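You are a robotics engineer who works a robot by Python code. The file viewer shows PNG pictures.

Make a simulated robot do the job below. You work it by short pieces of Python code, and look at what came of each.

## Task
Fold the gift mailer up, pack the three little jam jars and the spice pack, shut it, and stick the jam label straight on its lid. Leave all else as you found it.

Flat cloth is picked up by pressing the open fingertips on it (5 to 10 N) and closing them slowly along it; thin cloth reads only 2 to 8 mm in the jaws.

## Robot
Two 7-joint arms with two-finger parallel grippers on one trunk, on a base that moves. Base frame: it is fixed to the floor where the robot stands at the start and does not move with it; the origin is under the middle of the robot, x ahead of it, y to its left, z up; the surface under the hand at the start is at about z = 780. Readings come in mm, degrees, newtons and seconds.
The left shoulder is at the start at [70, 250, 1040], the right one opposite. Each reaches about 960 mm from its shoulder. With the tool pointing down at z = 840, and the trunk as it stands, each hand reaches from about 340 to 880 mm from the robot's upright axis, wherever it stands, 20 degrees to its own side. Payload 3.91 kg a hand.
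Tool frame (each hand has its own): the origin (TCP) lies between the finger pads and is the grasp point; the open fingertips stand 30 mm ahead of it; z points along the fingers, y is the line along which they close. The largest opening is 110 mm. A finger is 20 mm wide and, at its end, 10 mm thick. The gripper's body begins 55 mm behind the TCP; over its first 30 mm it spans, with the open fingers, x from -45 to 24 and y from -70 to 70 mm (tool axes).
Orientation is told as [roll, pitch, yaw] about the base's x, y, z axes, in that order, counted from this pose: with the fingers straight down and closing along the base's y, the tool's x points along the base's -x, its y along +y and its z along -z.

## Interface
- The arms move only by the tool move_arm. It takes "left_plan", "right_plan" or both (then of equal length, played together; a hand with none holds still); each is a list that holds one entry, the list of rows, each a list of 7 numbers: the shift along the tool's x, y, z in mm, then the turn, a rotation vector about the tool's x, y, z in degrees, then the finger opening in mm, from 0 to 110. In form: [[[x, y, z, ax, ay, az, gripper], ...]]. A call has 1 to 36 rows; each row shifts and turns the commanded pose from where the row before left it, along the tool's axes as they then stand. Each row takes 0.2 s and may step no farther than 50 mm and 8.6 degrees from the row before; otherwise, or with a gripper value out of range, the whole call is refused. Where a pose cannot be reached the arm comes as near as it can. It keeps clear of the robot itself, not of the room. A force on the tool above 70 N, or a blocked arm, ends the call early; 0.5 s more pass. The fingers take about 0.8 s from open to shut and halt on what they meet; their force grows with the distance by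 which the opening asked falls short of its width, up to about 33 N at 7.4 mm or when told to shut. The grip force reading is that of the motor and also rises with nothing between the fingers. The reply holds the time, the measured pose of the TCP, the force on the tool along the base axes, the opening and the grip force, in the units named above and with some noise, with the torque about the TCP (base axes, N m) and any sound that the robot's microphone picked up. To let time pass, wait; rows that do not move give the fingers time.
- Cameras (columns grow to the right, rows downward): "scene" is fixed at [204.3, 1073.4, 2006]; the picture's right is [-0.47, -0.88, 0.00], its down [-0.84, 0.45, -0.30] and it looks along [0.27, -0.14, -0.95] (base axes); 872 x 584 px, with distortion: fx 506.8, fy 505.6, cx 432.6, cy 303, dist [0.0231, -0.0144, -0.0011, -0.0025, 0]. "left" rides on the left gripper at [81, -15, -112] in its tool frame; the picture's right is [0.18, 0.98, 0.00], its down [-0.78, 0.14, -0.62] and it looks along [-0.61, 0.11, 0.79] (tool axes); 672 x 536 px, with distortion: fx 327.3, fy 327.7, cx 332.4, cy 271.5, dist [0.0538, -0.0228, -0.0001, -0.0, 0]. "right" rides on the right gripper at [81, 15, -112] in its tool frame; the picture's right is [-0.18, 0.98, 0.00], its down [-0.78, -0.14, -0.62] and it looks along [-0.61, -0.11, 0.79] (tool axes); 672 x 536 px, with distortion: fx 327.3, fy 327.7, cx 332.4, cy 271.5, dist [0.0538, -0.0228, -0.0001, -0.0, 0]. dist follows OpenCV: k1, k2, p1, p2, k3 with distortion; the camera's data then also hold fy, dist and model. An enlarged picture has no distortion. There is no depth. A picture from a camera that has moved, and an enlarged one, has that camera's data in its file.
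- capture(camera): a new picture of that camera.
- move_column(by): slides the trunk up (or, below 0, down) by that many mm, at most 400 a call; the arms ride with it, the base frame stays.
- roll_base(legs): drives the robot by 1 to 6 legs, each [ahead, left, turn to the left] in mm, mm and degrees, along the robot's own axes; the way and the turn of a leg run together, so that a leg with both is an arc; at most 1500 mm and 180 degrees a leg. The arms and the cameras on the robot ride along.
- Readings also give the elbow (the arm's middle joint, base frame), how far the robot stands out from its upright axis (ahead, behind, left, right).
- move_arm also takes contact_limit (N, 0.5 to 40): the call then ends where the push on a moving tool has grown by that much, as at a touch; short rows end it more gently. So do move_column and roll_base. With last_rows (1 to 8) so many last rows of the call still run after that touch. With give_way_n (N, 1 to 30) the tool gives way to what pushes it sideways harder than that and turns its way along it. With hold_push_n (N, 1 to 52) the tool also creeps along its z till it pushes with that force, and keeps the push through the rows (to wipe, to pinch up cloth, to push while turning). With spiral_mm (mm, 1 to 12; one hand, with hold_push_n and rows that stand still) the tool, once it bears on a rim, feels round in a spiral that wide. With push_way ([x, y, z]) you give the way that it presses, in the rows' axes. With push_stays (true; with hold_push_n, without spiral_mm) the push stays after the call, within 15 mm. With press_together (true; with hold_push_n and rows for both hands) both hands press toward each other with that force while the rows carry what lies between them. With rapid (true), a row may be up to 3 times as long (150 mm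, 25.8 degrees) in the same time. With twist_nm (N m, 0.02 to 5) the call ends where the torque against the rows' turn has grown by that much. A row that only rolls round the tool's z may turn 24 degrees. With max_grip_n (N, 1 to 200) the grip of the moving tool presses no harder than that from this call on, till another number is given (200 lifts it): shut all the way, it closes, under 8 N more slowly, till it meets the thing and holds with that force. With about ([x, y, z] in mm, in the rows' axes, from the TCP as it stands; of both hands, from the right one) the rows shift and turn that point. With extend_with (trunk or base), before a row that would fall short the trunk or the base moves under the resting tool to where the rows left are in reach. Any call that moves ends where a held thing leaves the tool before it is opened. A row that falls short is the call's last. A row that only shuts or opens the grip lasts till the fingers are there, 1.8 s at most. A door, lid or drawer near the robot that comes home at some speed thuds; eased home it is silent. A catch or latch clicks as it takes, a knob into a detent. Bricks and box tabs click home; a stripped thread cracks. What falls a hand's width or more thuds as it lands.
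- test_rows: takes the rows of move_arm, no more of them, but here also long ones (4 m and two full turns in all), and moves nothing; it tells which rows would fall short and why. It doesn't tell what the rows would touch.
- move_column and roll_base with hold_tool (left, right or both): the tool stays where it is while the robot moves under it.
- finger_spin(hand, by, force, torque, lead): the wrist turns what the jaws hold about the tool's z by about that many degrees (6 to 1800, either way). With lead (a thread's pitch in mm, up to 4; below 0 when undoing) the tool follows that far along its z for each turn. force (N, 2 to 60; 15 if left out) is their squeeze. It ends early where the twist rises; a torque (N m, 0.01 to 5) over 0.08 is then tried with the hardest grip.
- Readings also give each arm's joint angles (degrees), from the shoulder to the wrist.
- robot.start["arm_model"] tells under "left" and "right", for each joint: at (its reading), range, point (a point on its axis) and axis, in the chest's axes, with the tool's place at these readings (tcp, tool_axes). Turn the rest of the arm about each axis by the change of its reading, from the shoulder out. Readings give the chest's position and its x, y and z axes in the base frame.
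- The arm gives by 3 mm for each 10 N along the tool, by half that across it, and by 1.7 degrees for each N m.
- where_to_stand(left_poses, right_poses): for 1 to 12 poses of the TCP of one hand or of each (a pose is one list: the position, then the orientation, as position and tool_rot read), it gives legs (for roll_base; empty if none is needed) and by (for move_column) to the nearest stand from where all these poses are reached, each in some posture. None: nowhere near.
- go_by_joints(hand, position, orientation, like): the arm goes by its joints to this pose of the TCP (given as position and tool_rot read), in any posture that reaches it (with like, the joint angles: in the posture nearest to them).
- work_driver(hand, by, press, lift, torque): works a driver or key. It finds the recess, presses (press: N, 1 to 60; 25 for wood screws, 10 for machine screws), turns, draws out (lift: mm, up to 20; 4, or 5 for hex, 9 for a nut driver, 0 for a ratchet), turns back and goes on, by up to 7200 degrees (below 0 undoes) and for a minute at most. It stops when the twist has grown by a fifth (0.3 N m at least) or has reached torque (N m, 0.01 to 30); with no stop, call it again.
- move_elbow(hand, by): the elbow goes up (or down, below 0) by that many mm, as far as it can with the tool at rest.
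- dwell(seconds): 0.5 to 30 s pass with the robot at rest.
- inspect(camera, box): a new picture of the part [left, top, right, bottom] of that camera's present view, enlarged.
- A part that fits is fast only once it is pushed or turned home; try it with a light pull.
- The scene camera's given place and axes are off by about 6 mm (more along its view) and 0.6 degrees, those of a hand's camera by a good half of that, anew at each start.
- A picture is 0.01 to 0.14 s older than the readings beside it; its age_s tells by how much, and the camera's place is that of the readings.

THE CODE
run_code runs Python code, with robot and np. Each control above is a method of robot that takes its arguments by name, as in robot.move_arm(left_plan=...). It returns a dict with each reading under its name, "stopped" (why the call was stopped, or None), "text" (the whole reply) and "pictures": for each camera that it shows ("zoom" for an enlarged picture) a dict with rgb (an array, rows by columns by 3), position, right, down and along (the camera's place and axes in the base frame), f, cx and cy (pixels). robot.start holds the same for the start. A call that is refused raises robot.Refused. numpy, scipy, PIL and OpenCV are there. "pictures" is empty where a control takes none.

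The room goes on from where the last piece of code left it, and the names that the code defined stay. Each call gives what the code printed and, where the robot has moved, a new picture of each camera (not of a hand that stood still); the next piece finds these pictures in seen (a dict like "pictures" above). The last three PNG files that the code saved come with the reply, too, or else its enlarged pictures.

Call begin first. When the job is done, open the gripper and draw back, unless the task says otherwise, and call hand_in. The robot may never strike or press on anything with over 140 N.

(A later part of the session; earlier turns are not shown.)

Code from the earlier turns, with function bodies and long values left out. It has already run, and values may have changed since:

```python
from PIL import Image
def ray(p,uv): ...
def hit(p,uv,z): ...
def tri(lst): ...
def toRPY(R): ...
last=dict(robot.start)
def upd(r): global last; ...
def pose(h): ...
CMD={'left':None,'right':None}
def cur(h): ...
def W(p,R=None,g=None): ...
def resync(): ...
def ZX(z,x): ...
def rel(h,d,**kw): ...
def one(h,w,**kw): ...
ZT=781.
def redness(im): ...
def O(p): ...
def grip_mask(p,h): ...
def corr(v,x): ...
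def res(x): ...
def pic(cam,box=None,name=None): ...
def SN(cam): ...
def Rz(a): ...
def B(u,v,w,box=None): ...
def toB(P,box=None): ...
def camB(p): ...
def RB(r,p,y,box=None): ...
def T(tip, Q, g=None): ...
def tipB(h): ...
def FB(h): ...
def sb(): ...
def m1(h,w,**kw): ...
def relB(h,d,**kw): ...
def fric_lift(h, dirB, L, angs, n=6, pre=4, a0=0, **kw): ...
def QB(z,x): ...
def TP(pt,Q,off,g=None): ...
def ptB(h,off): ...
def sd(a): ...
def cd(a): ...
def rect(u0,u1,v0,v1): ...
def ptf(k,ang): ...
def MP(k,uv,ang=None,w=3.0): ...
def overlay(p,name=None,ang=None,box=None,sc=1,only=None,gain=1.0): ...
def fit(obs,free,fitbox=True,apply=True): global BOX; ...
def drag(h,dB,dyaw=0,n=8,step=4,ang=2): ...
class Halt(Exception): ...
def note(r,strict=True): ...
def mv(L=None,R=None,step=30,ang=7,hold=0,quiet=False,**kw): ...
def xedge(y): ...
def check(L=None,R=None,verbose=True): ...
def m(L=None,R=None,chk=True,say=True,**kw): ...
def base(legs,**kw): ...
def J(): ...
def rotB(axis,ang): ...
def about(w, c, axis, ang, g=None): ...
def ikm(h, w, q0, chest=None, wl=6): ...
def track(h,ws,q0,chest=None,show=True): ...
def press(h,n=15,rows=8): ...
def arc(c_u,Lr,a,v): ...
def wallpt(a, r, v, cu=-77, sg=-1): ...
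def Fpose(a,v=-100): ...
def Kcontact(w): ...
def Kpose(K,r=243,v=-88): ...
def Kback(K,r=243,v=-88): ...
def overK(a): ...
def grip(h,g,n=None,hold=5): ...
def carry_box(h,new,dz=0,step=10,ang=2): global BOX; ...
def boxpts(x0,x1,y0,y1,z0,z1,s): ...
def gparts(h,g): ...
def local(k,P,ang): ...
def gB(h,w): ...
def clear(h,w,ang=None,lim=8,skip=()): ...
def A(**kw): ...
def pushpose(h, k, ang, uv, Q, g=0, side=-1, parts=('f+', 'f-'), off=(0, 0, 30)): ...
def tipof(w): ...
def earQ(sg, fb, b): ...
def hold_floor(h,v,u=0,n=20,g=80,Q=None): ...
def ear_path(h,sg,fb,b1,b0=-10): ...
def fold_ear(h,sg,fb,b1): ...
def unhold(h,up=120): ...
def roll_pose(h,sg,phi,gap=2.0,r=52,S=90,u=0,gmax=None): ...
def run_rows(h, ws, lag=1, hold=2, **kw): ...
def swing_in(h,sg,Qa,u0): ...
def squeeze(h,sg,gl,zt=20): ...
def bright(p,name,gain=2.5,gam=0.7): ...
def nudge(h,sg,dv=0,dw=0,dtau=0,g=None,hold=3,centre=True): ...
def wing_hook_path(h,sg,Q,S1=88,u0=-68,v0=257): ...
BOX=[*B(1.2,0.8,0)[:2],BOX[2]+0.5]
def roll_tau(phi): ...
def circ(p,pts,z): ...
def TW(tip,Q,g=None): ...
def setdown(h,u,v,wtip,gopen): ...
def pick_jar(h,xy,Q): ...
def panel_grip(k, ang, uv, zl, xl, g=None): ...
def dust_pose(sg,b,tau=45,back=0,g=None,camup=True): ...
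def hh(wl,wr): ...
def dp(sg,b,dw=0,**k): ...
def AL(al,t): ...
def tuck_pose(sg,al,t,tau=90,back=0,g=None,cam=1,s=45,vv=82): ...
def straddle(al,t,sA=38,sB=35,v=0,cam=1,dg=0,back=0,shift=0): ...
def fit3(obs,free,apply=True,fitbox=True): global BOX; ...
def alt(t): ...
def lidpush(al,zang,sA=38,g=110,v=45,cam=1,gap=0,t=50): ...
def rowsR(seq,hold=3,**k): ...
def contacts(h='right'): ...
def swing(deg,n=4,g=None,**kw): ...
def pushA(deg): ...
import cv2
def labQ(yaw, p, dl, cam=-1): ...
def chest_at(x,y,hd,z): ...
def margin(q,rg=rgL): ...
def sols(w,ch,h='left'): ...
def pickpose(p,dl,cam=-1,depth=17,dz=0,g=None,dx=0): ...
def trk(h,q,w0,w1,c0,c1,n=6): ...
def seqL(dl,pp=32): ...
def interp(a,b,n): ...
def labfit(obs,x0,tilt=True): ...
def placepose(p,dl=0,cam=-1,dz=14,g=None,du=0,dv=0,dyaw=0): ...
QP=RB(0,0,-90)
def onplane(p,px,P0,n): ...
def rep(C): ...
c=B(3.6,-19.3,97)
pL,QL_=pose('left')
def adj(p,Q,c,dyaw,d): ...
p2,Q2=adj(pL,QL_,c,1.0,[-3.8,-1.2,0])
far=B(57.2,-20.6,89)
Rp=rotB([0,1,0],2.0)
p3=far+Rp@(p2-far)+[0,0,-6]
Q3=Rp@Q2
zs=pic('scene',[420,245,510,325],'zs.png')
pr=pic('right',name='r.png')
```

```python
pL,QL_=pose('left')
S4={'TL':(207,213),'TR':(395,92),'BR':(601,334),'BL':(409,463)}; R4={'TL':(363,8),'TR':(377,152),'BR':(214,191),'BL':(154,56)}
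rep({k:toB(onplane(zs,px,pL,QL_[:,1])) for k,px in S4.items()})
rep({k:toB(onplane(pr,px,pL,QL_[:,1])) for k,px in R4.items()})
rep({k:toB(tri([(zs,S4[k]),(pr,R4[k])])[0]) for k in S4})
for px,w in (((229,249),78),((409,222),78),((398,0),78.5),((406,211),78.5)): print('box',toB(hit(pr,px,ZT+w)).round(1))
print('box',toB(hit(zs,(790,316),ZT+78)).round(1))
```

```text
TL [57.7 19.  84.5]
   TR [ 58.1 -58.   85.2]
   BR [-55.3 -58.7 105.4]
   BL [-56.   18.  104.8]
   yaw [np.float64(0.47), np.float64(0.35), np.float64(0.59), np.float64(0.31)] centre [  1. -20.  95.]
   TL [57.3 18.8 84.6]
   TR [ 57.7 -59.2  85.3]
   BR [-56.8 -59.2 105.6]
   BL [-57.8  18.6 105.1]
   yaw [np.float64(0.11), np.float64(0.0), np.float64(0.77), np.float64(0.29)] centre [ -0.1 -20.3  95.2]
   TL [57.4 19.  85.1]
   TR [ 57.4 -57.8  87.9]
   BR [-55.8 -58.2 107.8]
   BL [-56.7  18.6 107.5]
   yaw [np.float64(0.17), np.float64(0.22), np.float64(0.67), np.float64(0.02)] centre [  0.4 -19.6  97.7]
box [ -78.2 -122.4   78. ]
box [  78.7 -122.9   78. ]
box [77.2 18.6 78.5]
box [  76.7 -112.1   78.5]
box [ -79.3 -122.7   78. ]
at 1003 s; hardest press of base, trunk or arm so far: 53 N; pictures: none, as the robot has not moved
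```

```python
p,Q=cur('left'); p2,Q2=adj(p,Q,B(0,-20,95),-0.2,[-0.2,-0.3,-8.5])
m(L=[W(p2,Q2)],step=1.5,hold=5,contact_limit=3)
print(last['left_mean force'],last['left_moment'],last['text'][-200:])
zs=pic('scene',[420,245,510,325],'zs.png')
pr=pic('right',name='r.png')
zl=pic('left',[290,60,450,260],'zl.png')
```

```text
L tip [-45.9 -21.9  93.8] F [0.1 0.2 0.1] op 0.0 | R tip [ 31.2 -59.8 174.8] F [ 0.5 -0.3 -0.2] op 0.1
[0.03, 0.16, 0.08] [-0.01, -0.03, 0.0] 0, 290.0, 462.0, 392.0]
chest position: [-59.6, 712.5, 1237.9]
chest axes: [[0.995, 0.0996, -0.0042], [-0.0996, 0.995, -0.0003], [0.0042, 0.0007, 1.0]]
hardest press of base, trunk or arm so far: 53 N
at 1006 s; hardest press of base, trunk or arm so far: 53 N; pictures: scene, left, zs.png, r.png, zl.png
```

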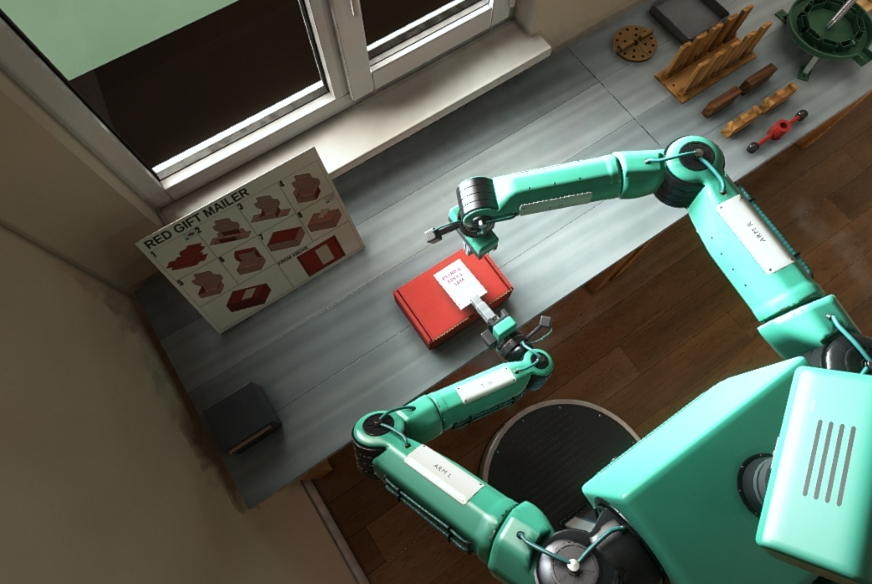

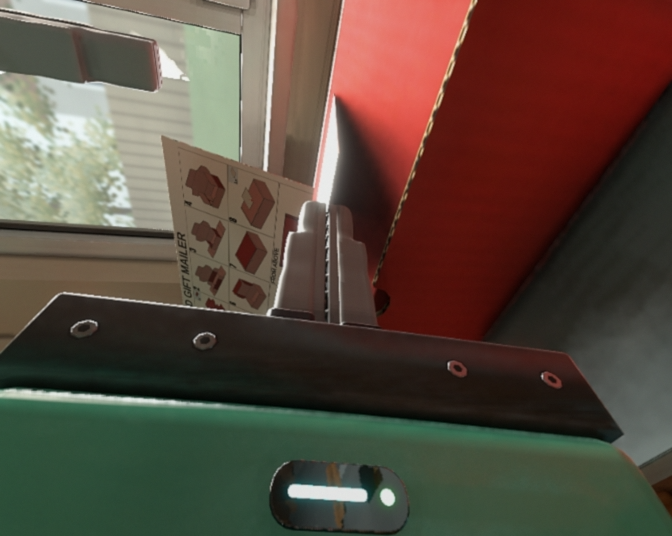

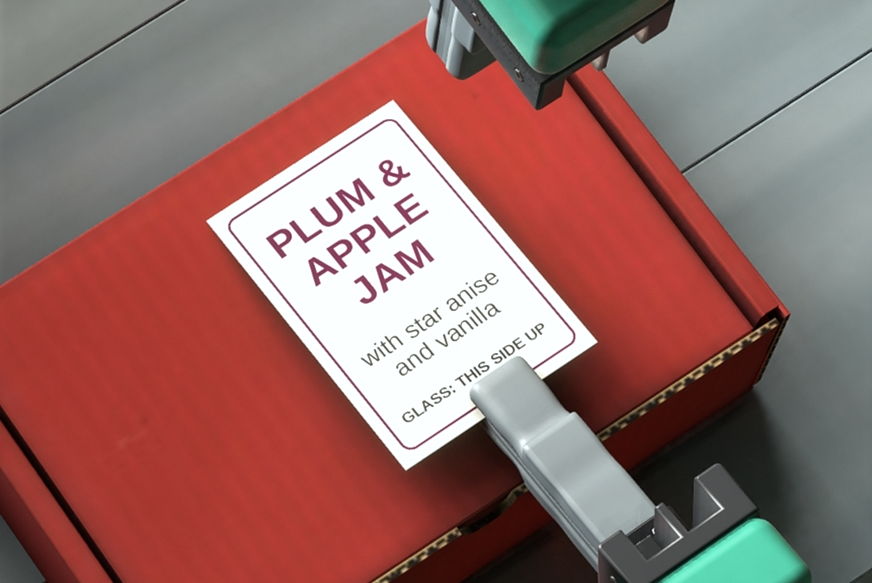

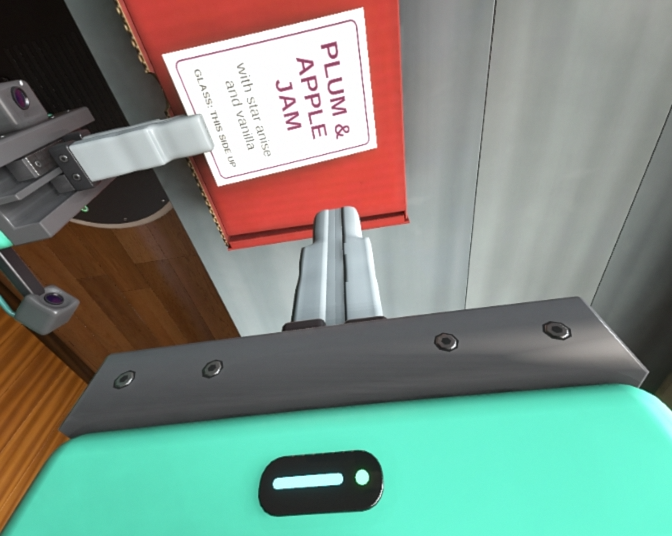

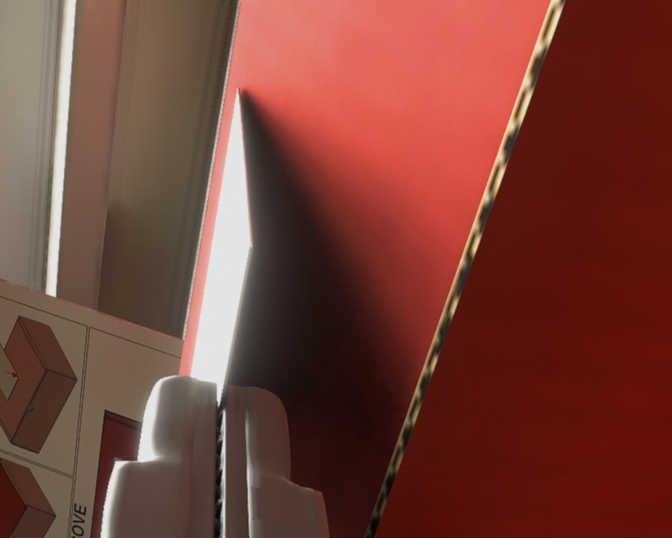

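```python
CMD['right']=None
m(R=[T([56,-20.6,130],QP,0),T([56,-20.6,92],QP,0)],step=12,hold=2)
CMD['right']=None
r=m(R=[T([56.5,-20.6,76],QP,0)],step=1.5,hold=1,contact_limit=1.5) if True else None
print(r['stopped'])
```

```text
L tip [-46.4 -21.3  93.9] F [-0.4 -0.2 -0.1] op 0.0 | R tip [ 55.3 -18.7  93. ] F [-0.1 -0.4  0. ] op 0.1
  ! stopped in row 11 (right hand) [touch]
  L tip [-46.4 -21.5  94. ] F [0.4 0.5 0.4] op 0.0 | R tip [ 55.6 -23.2  78.7] F [0.9 0.3 0.3] op 0.1
stopped in row 11 (right hand): the force on the tool changed by as much as was asked; the commanded pose now lies on the row's line, as far along as the tool got
at 1011 s; hardest press of base, trunk or arm so far: 53 N; pictures: scene, right
```

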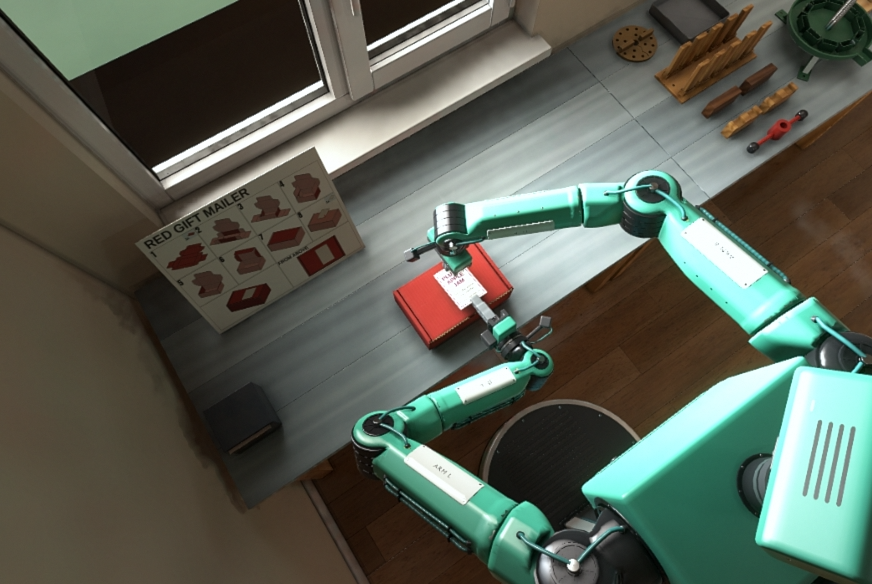

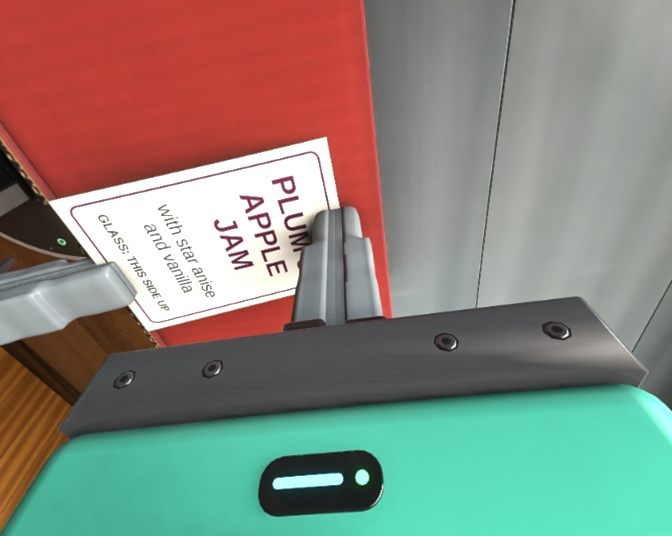

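```python
press('right',4,rows=6)
print(last['right_mean force'],last['left_mean force'])
pr=pic('right',name='r0.png')
p,Q=cur('left')
r=m(L=[W(p+[0,0,1.0],Q,7)],hold=7,chk=False)
print(r['text'][:200]); print(last['right_mean force'],last['left_mean force'])
pr=pic('right',name='r.png')
zl=pic('left',[290,60,450,260],'zl.png')
```

```text
L tip [-45.9 -22.1  95.4] F [-0.  -0.1  0.1] op 0.0 | R tip [ 56.7 -21.   77.8] F [1.9 0.7 3.6] op 0.1
[0.8, 1.4, 2.93] [-0.13, -0.62, -0.29]
  L tip [-46.5 -21.5  95.2] F [ 0.2 -0.4 -0.7] op 8.1 | R tip [ 56.7 -21.2  77.5] F [-1.2 -0.5  3.7] op 0.1
t: 1014.0
left_position: [464.7, 807.5, 881.5]
left_tool_rot: [-79.9, 0.4, 96.6]
left_contact_force: [0.2, -0.4, -0.7]
left_mean force: [-0.05, 0.08, -0.22]
left_moment: [-0.04, 0.02, 0.02]
left_openi
[-1.27, 0.26, 4.11] [-0.05, 0.08, -0.22]
at 1014 s; hardest press of base, trunk or arm so far: 53 N; pictures: scene, left, r0.png, r.png, zl.png
```

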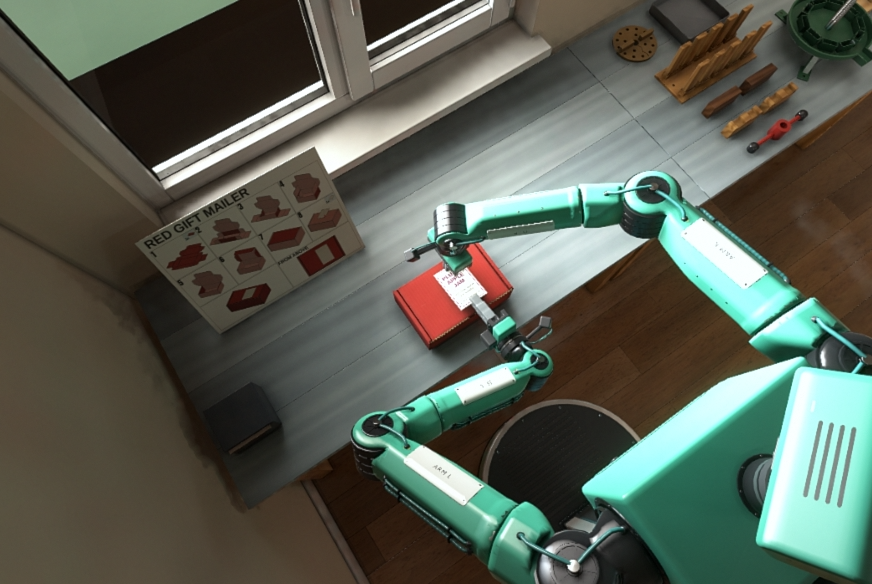

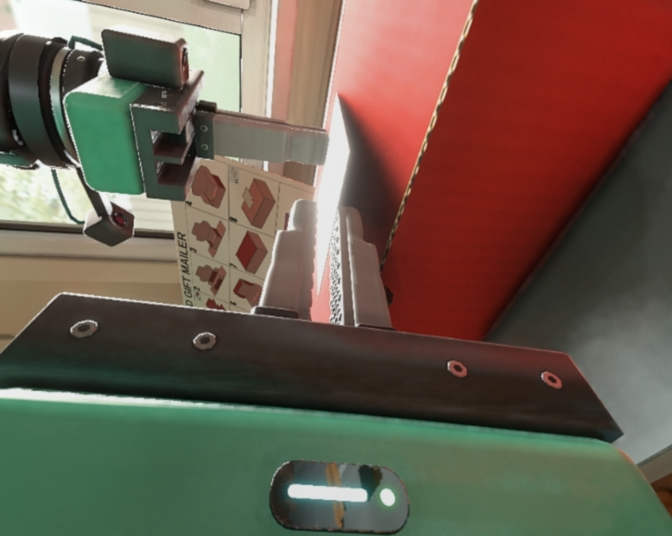

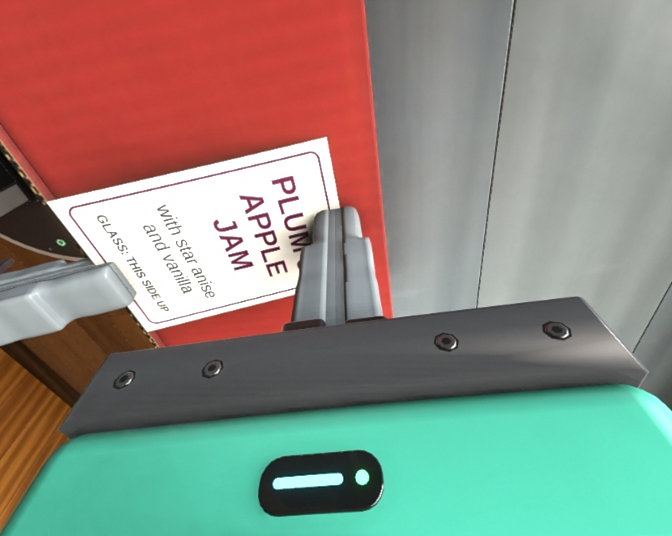

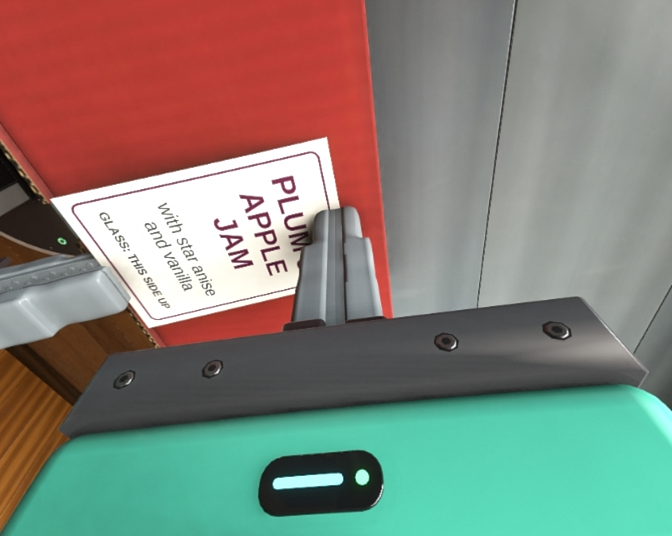

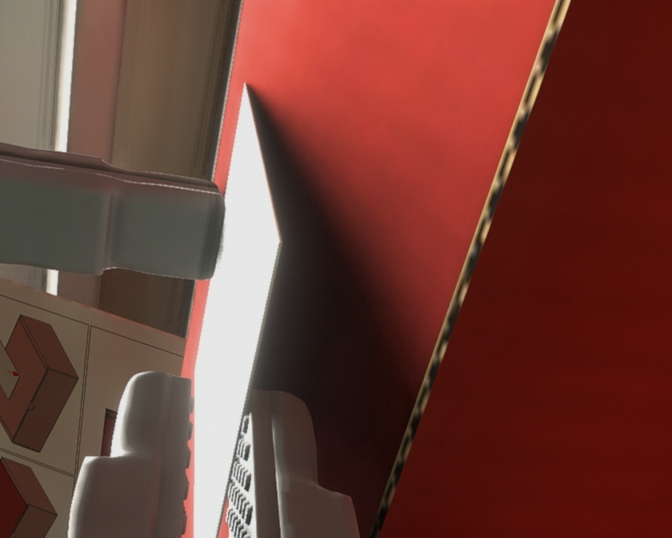

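```python
p,Q=cur('left'); eu=Rz(BOX[2])[:,0]
m(L=[W(p-eu*10+[0,0,0.7],Q),W(p-eu*22+[0,0,2],Q)],step=1.5,hold=4)
print(last['right_mean force'],last['left_mean force'], 'heard' in last['text'])
pr=pic('right',name='r.png')
zl=pic('left',[290,60,450,260],'zl.png')
```

```text
L tip [-66.1 -22.8  98.4] F [0.1 0.1 0.5] op 8.0 | R tip [ 56.6 -23.1  75.1] F [ 0.2 -1.   4.5] op 0.1
[0.02, -0.55, 4.44] [-0.06, 0.06, 0.0] False
at 1018 s; hardest press of base, trunk or arm so far: 53 N; pictures: scene, left, r.png, zl.png
```

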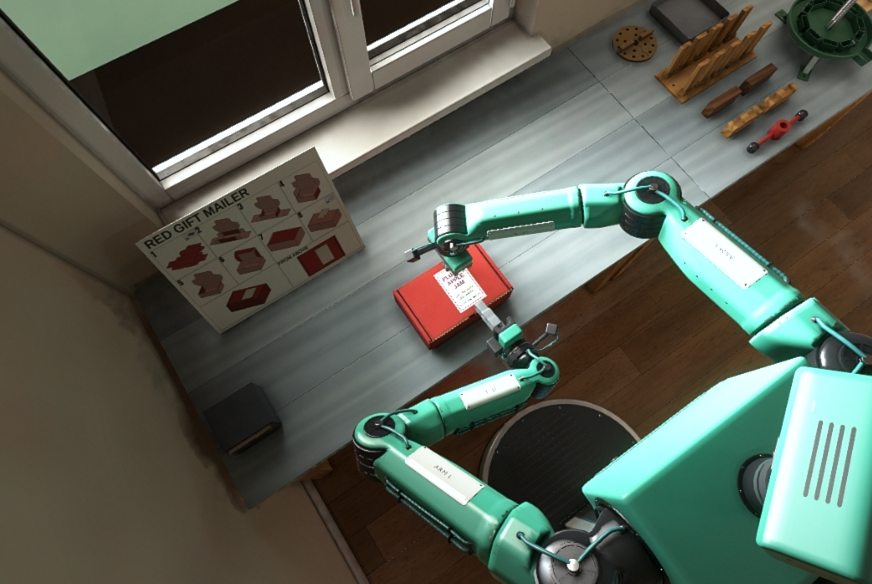

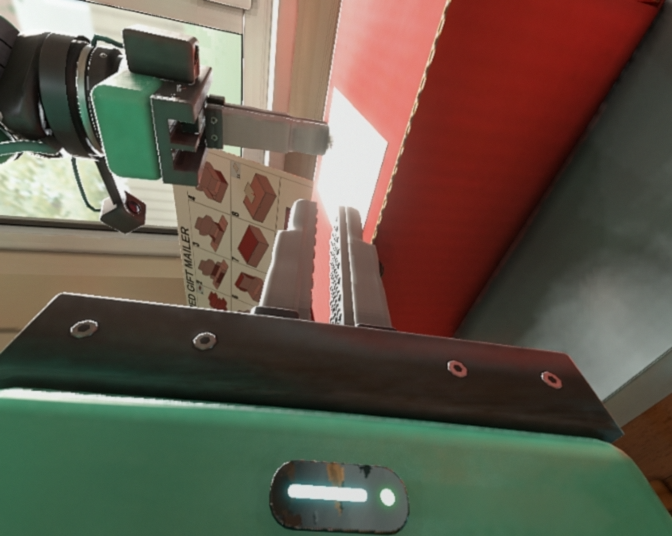

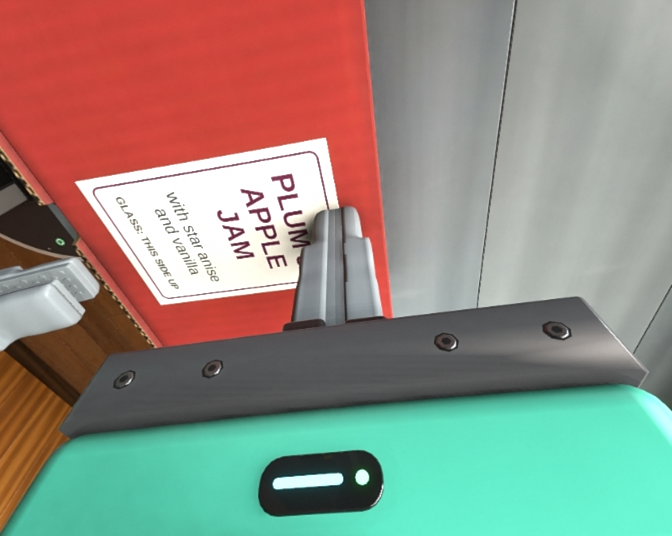

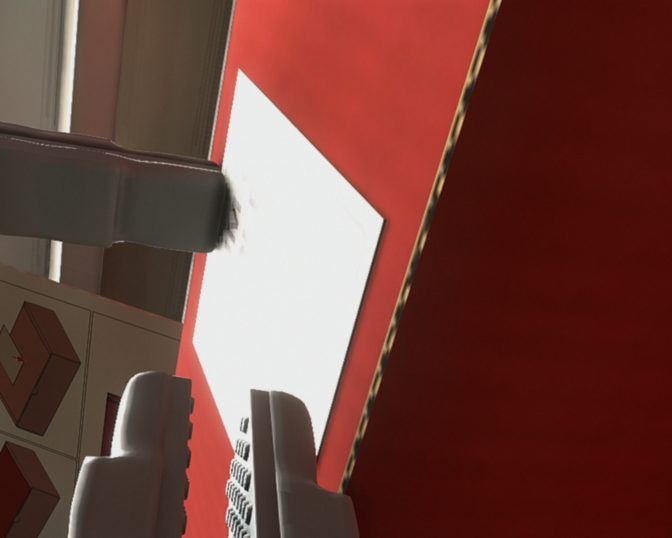

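```python
p,Q=cur('left')
m(L=[W(p-eu*5+[0,0,50],Q,30),TW([460,900,960],labQ(-30,15,0)),TW([440,1080,980],labQ(-30,30,0))],step=20,ang=5,hold=1); J()
CMD['right']=None
relB('right',[0,0,12],step=3,hold=1,say=False)
m(R=[T([30,-60,175],QP,0)],step=15,hold=3)
zs=pic('scene',[420,245,510,325],'zs.png')
pr=pic('right',name='r.png')
```

```text
TEST(11 rows): left hand would fall short: row 11 (row 11: joint 3, 7 at its end (1 is at the shoulder); short by 29.0 mm and 3.0 degrees; another posture of the arm reaches the last pose; with extend_with the robot looks for a place from which the rows are in reach)
Traceback (most recent call last):
  File "code174", line 2, in <module>
    m(L=[W(p-eu*5+[0,0,50],Q,30),TW([460,900,960],labQ(-30,15,0)),TW([440,1080,980],labQ(-30,30,0))],step=20,ang=5,hold=1); J()
    ~^^^^^^^^^^^^^^^^^^^^^^^^^^^^^^^^^^^^^^^^^^^^^^^^^^^^^^^^^^^^^^^^^^^^^^^^^^^^^^^^^^^^^^^^^^^^^^^^^^^^^^^^^^^^^^^^^^^^^
  File "code38", line 15, in m
    if chk and not check(L,R): raise Halt('test')
                               ^^^^^^^^^^^^^^^^^^
Halt: test
at 1018 s; hardest press of base, trunk or arm so far: 53 N; pictures: scene
```

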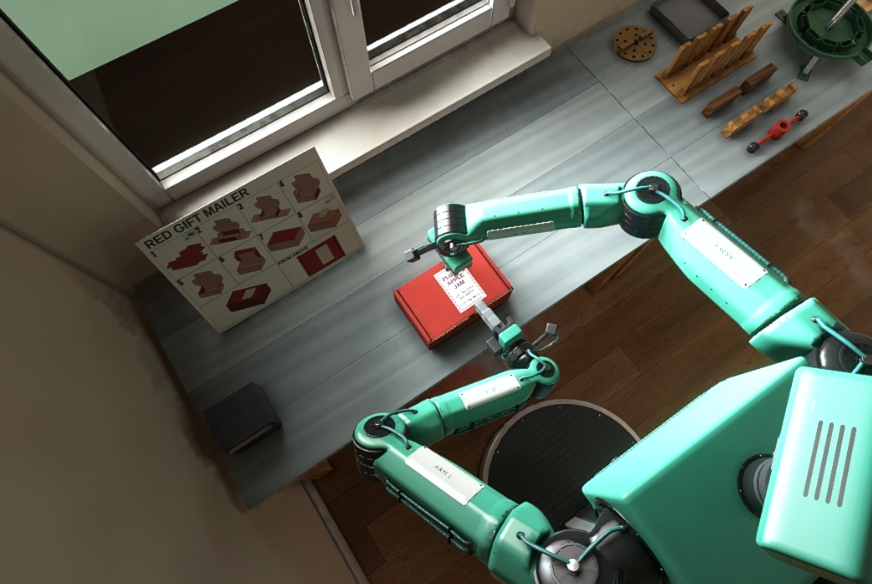

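```python
p,Q=cur('left')
cands=[[W(p-eu*5+[0,0,50],Q,30),TW([470,880,960],labQ(-30,8,0)),TW([500,1050,965],labQ(-35,8,0))],[W(p-eu*5+[0,0,50],Q,30),TW([470,880,960],labQ(-30,8,0)),TW([480,1000,965],labQ(-45,8,0))],[W(p-eu*5+[0,0,50],Q,30),TW([460,940,960],labQ(-30,12,0))]]
for ws in cands:
    if check(L=ws): break
m(L=ws,step=20,ang=5,hold=1); J()
CMD['right']=None
relB('right',[0,0,12],step=3,hold=1,say=False)
m(R=[T([30,-60,175],QP,0)],step=15,hold=3)
zs=pic('scene',[420,245,510,325],'zs.png')
pr=pic('right',name='r.png')
```

```text
L tip [-17.  216.6 187. ] F [0.1 0.2 0.7] op 30.2 | R tip [ 56.5 -22.8  75.2] F [ 0.9 -0.6  2.4] op 0.1
L [80.9, 73.7, -118.2, 113.3, -95.1, -25.0, -102.1] [66.5, 1355.7, 1202.8] 
R [79.8, 4.3, -97.7, 62.4, -95.3, 77.5, -30.9] [419.7, 499.2, 1158.7] chest [-62.3, 714.2, 1232.4]
  L tip [-16.7 216.6 186.9] F [-0.   0.7  0.5] op 30.2 | R tip [ 29.5 -58.8 174. ] F [-0.1  0.   0.2] op 0.1
at 1027 s; hardest press of base, trunk or arm so far: 53 N; pictures: scene, right, left, zs.png, r.png
```

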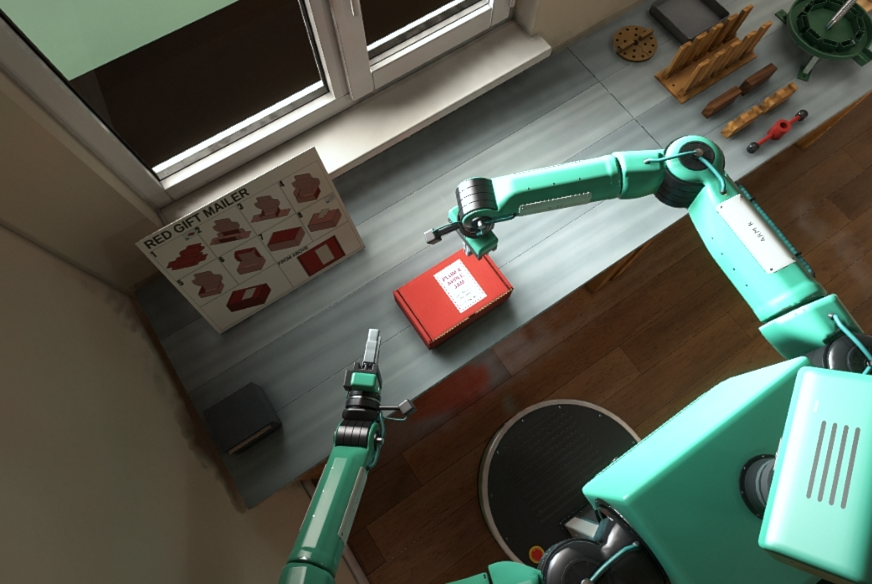

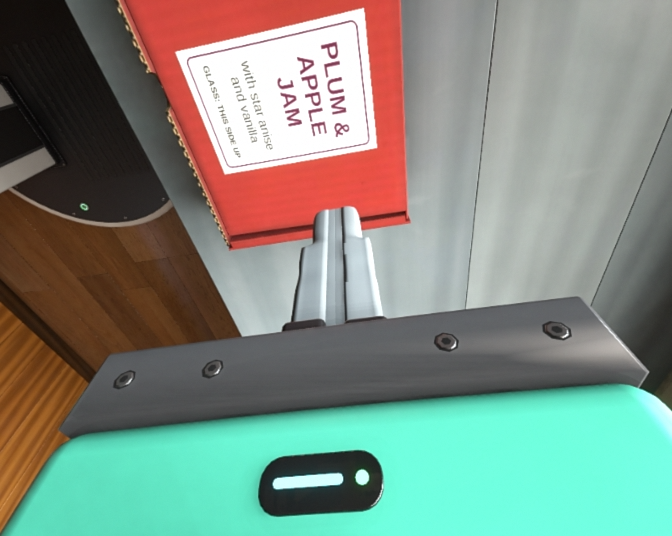

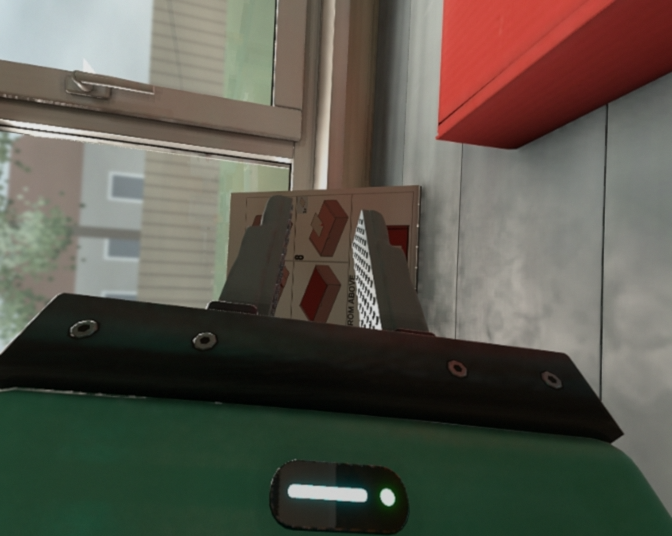

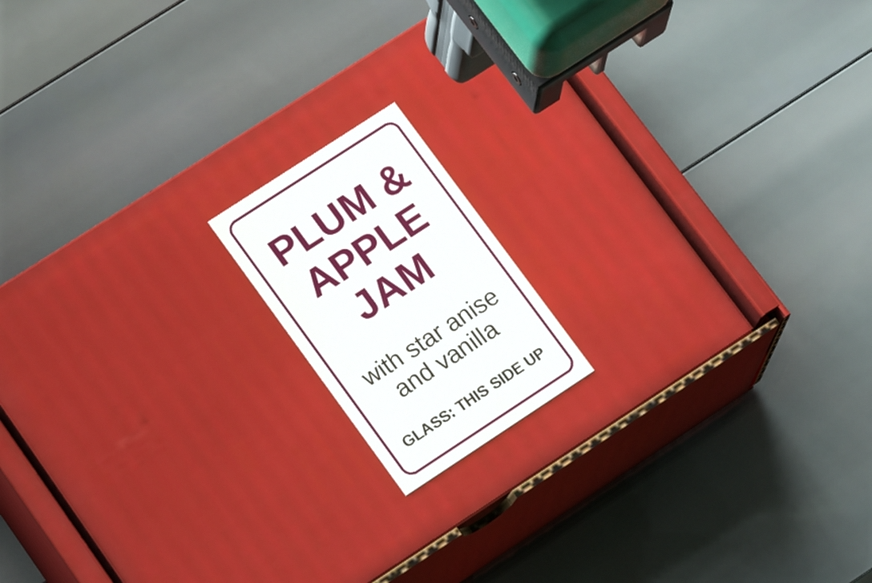

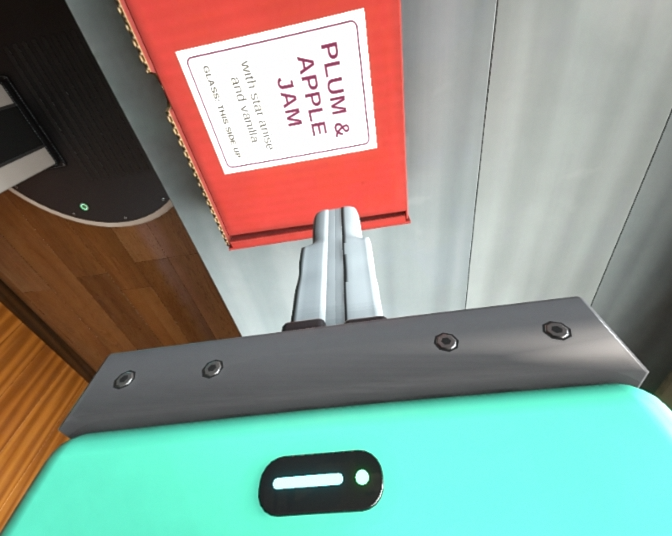

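```python
S4={'TL':(207,221),'TR':(395,101),'BR':(594,370),'BL':(406,495)}; R4={'TL':(364,9),'TR':(377,148),'BR':(225,174),'BL':(175,51)}
rep({k:toB(tri([(zs,S4[k]),(pr,R4[k])])[0]) for k in S4})
def dab(u,v,n=8,rows=8,up=88):
    CMD['right']=None
    m(R=[T([u,v,up],QP,0)],step=12,hold=2,say=False)
    m(R=[T([u,v,80],QP,0)],step=3,hold=0,say=False,contact_limit=2,chk=False)
    r=upd(robot.move_arm(right_plan=[[[0,0,0,0,0,0,0]]*rows],hold_push_n=n)); CMD['right']=None; note(r)
    print((u,v),'tip',tipB('right'),'F',last['right_contact_force'],[l for l in r['text'].split('\n') if 'heard' in l])
    relB('right',[0,0,13],step=4,hold=0,say=False,chk=False)
dab(0,-20.6,8,12)
zs=pic('scene',[420,245,510,325],'zs.png')
```

```text
TL [56.6 19.5 80. ]
   TR [ 57.  -57.3  80.1]
   BR [-57.8 -57.6  76.6]
   BL [-58.3  19.3  77.5]
   yaw [np.float64(0.09), np.float64(0.17), np.float64(0.38), np.float64(0.24)] centre [ -0.7 -19.   78.8]
(0, -20.6) tip [ -0.2 -20.7  74.7] F [0.1, 0.9, 8.1] []
at 1035 s; hardest press of base, trunk or arm so far: 53 N; pictures: scene, right, zs.png
```

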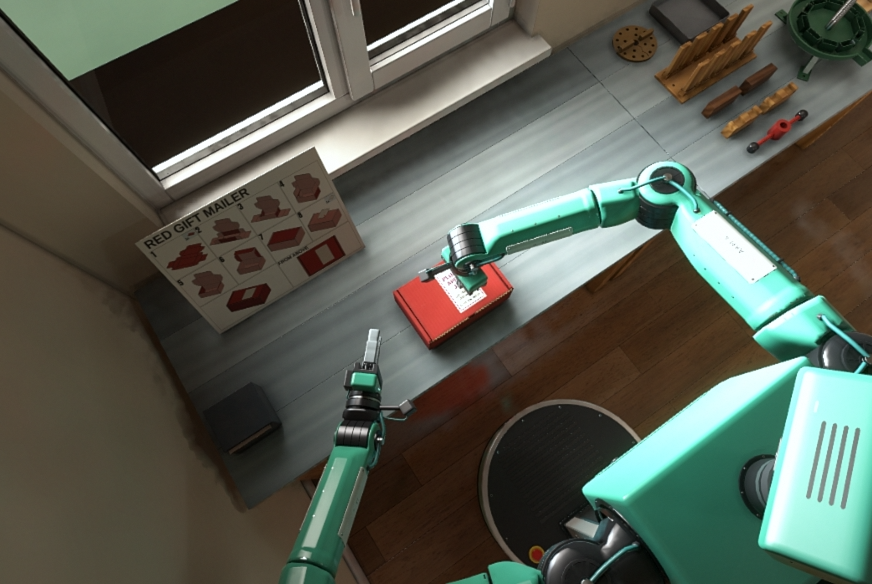

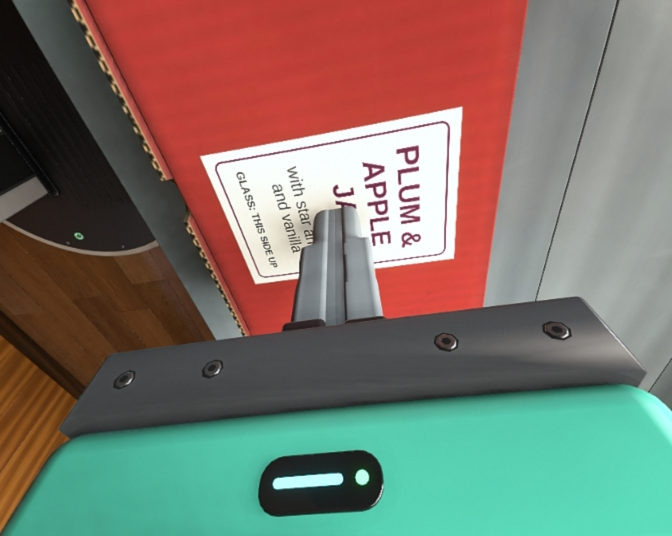

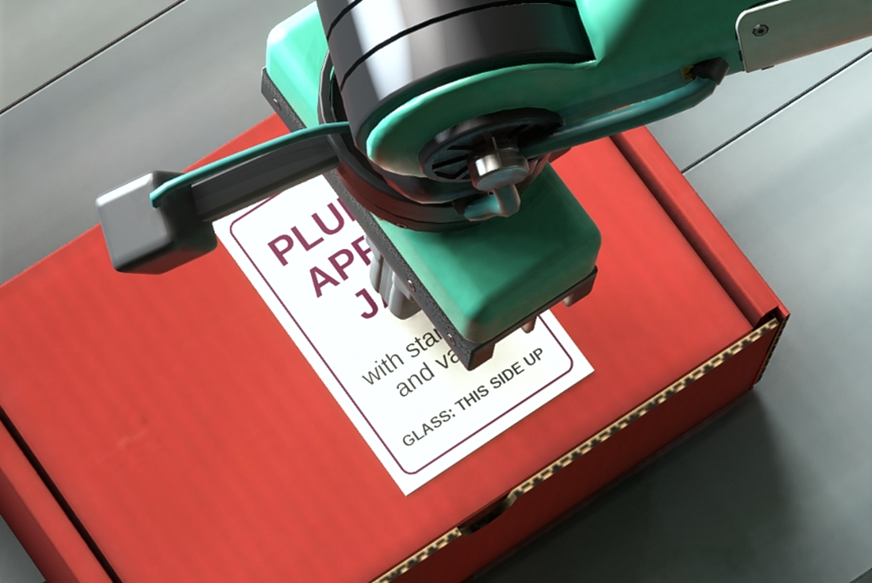

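```python
for u,v in ((-42,-20),(-42,5),(0,5),(42,5),(42,-20),(42,-44),(0,-44),(-42,-44),(-21,-20),(21,-20)):
    dab(u,v,8,7)
CMD['right']=None
m(R=[T([30,-60,175],QP,0)],step=15,hold=3)
zs=pic('scene',[420,245,510,325],'zs.png')
pr=pic('right',name='r.png')
```

```text
(-42, -20) tip [-42.4 -18.   74.2] F [-1.6, -1.2, 7.2] []
(-42, 5) tip [-41.7   5.5  72.9] F [0.3, 0.5, 7.7] []
(0, 5) tip [-0.6  5.2 74.6] F [-0.1, -0.2, 9.6] []
(42, 5) tip [42.2  4.4 75.5] F [-1.5, -3.3, 7.8] []
(42, -20) tip [ 40.4 -19.1  76.2] F [-2.7, -2.4, 7.9] []
(42, -44) tip [ 43.2 -43.8  75.8] F [-0.6, -2.8, 8.3] []
(0, -44) tip [  1.7 -44.6  74.7] F [1.2, -0.5, 6.6] []
(-42, -44) tip [-41.9 -44.3  73.3] F [0.3, -3.3, 8.5] []
(-21, -20) tip [-21.7 -19.9  74.8] F [1.7, -1.2, 8.2] []
(21, -20) tip [ 21.1 -19.6  76.5] F [-2.1, -2.0, 6.8] []
  L tip [-16.3 216.6 185.7] F [-0.7 -0.1  0.2] op 30.2 | R tip [ 30.8 -60.5 174.8] F [ 0.3 -0.1 -0.5] op 0.1
at 1087 s; hardest press of base, trunk or arm so far: 53 N; pictures: scene, right, zs.png, r.png
```

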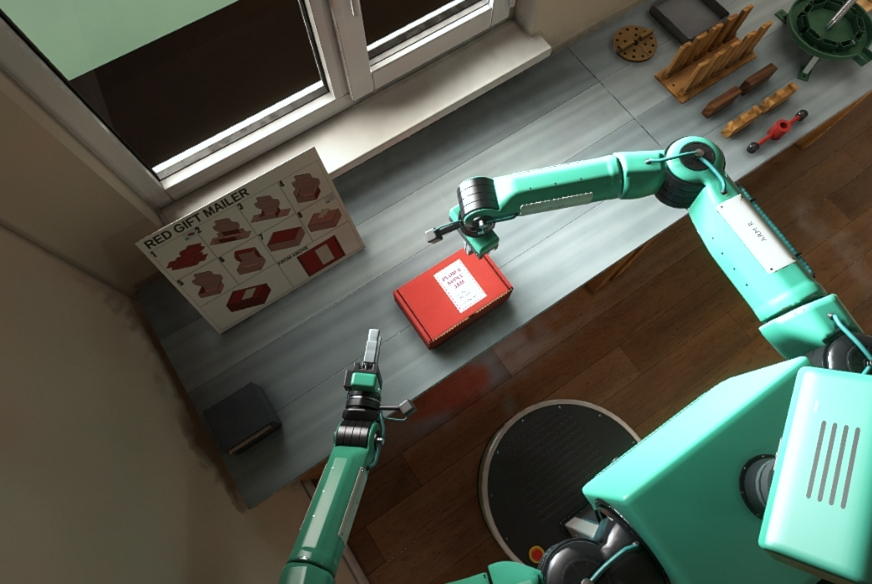

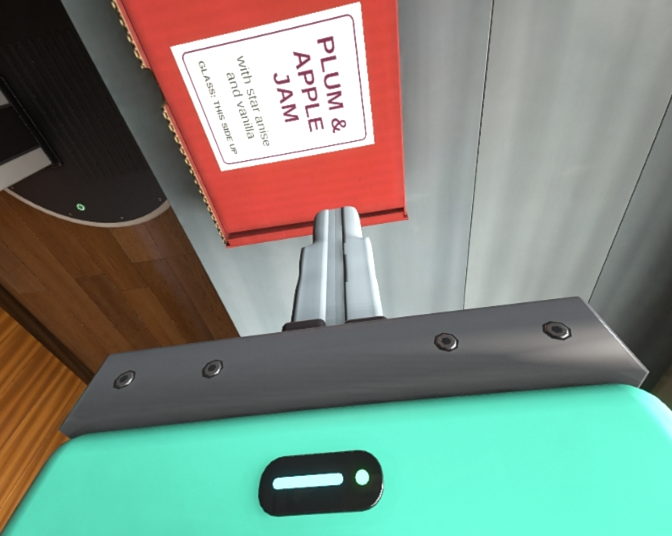

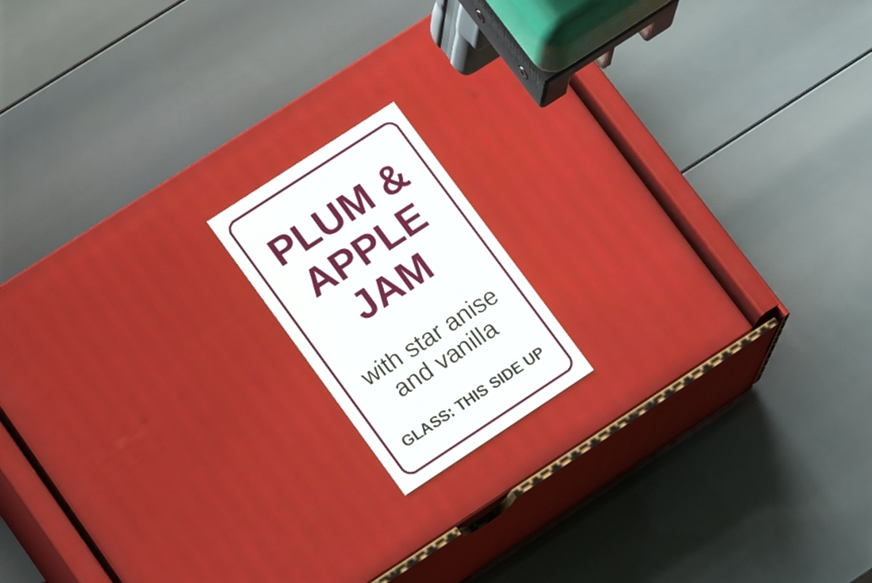

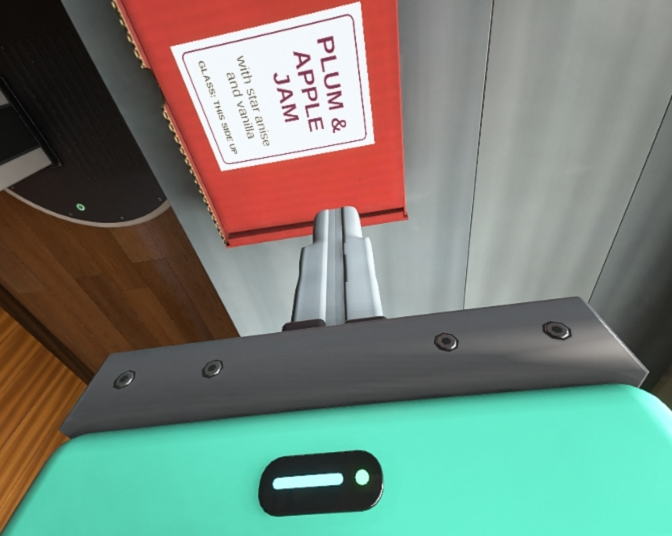

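```python
z0=zs
CMD['right']=None
m(R=[T([0,-20,120],QP,0),T([0,-20,86],QP,0)],step=12,hold=2,say=False)
m(R=[T([0,-20,79],QP,0)],step=3,say=False,contact_limit=2,chk=False)
r=upd(robot.move_arm(right_plan=[[[0,0,0,0,0,0,0]]*8],hold_push_n=3)); print(tipB('right'),last['right_contact_force'])
r=upd(robot.move_arm(right_plan=[[[-1,0,0,0,0,0,0]]*5+[[0,0,0,0,0,0,0]]*3],hold_push_n=3)); note(r); print(tipB('right'),last['right_contact_force'],last['right_mean force'])
CMD['right']=None
relB('right',[0,0,13],step=4,say=False,chk=False)
m(R=[T([30,-60,175],QP,0)],step=15,hold=3)
zs=pic('scene',[420,245,510,325],'zs.png')
def shift(a,b,box):
    x0,y0,x1,y1=box; f=lambda p:cv2.cvtColor(np.ascontiguousarray(p['rgb'][y0:y1,x0:x1]),cv2.COLOR_RGB2GRAY).astype(np.float32)
    Wm=np.eye(2,3,dtype=np.float32); cv2.findTransformECC(f(a),f(b),Wm,cv2.MOTION_TRANSLATION); return Wm[:,2]
print('label px',shift(z0,zs,(250,150,520,450)),'box corner px',shift(z0,zs,(720,280,810,400)),'notch px',shift(z0,zs,(440,470,560,560)))
```

```text
[ -2.4 -20.2  74.9] [-1.6, -1.7, 2.8]
[ -1.8 -24.4  74.5] [-0.4, 2.5, 2.8] [0.11, 2.89, 2.69]
  L tip [-16.4 216.6 185.8] F [ 0.  -0.6 -0.7] op 30.2 | R tip [ 29.4 -60.5 172.6] F [ 0.3 -0.8  0.2] op 0.1
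label px [ 3.8 -2.5] box corner px [ 3.7 -2.9] notch px [ 4.  -2.7]
at 1098 s; hardest press of base, trunk or arm so far: 53 N; pictures: scene, zs.png
```

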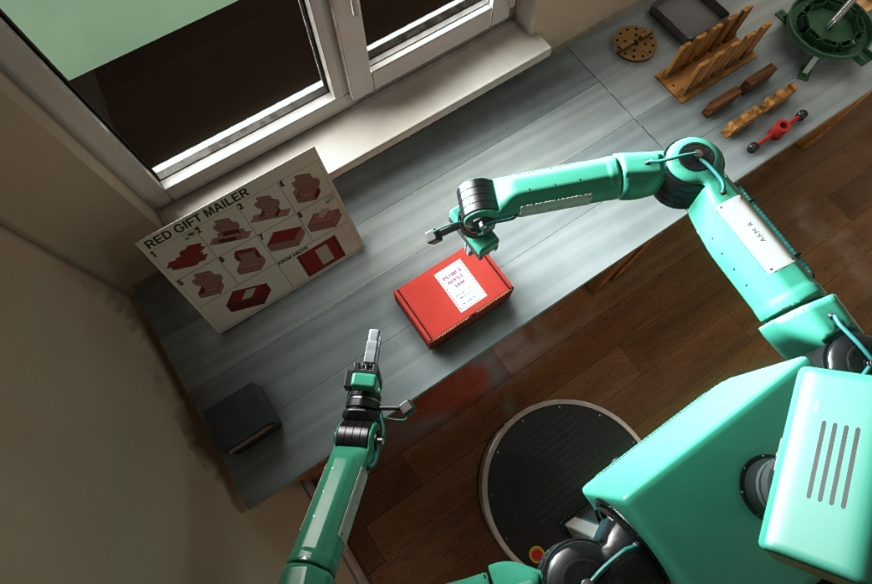

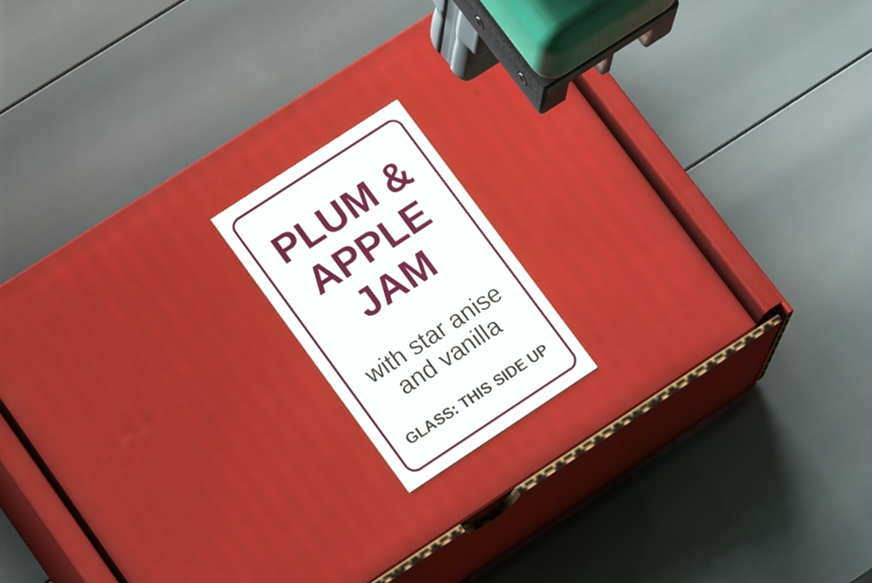

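```python
resync()
m(R=[T([-20,-150,240],QP,80),T([-70,-280,260],QP,80)],step=25,hold=2)
for ws in ([TW([470,1090,1010],labQ(-35,8,0),80)],[TW([500,1080,1000],labQ(-35,8,0),80)],[W(None,None,80)]):
    if check(L=ws): break
m(L=ws,step=20,hold=5); J()
upd(robot.dwell(seconds=8))
zs=pic('scene',[385,235,525,360],'zs.png')
a=robot.start['pictures']['scene']['rgb']; b=robot.capture(camera='scene')['pictures']['scene']['rgb']
Image.fromarray(np.vstack([a,b])).save('cmp.png')
print(last['text'])
```

```text
L tip [-15.7 216.7 185.2] F [-0.3 -0.7  0.6] op 30.2 | R tip [ -68.1 -282.8  260.3] F [-0.1  0.7  0.2] op 79.9
  L tip [-42.8 260.  230.8] F [-0.5  1.2  0. ] op 80.2 | R tip [ -68.4 -282.8  260.4] F [-0.1 -0.2  0.5] op 79.9
L [86.2, 83.5, -118.8, 116.4, -115.9, -21.0, -81.9] [1.2, 1366.6, 1221.7] 
R [92.4, 48.4, -89.2, 110.2, -87.6, 91.7, -28.3] [335.6, 213.2, 1249.7] chest [-62.1, 712.2, 1239.4]
t: 1110.5
left_position: [444.3, 1108.2, 1015.9]
left_tool_rot: [-82.1, -0.2, 54.9]
left_contact_force: [-0.2, -0.4, 0.3]
left_mean force: [0.02, 0.0, -0.11]
left_moment: [0.02, 0.0, -0.02]
left_opening: 80.2
left_grip_force: 0.1
left_joint angles: [86.2, 83.4, -118.8, 116.4, -115.8, -21.0, -81.9]
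left_elbow: [4.3, 1365.4, 1225.0]
right_position: [499.2, 548.6, 1071.4]
right_tool_rot: [0.0, 0.2, -84.1]
right_contact_force: [0.2, 0.5, -0.1]
right_mean force: [-0.06, -0.07, 0.05]
right_moment: [0.01, -0.02, -0.02]
right_opening: 79.9
right_grip_force: 0.1
right_joint angles: [92.4, 48.4, -89.2, 110.2, -87.6, 91.7, -28.3]
right_elbow: [335.6, 213.2, 1249.7]
trunk travel left (down, up): [-675.0, 265.0]
robot x, y, heading: [-65.6, 713.2, 5.8]
stands out: [602.0, 290.0, 720.0, 605.0]
chest position: [-62.1, 712.2, 1239.4]
chest axes: [[0.995, 0.0996, -0.0032], [-0.0996, 0.995, -0.0007], [0.0031, 0.001, 1.0]]
hardest press of base, trunk or arm so far: 53 N
at 1111 s; hardest press of base, trunk or arm so far: 53 N; pictures: scene, right, left, zs.png, cmp.png
```

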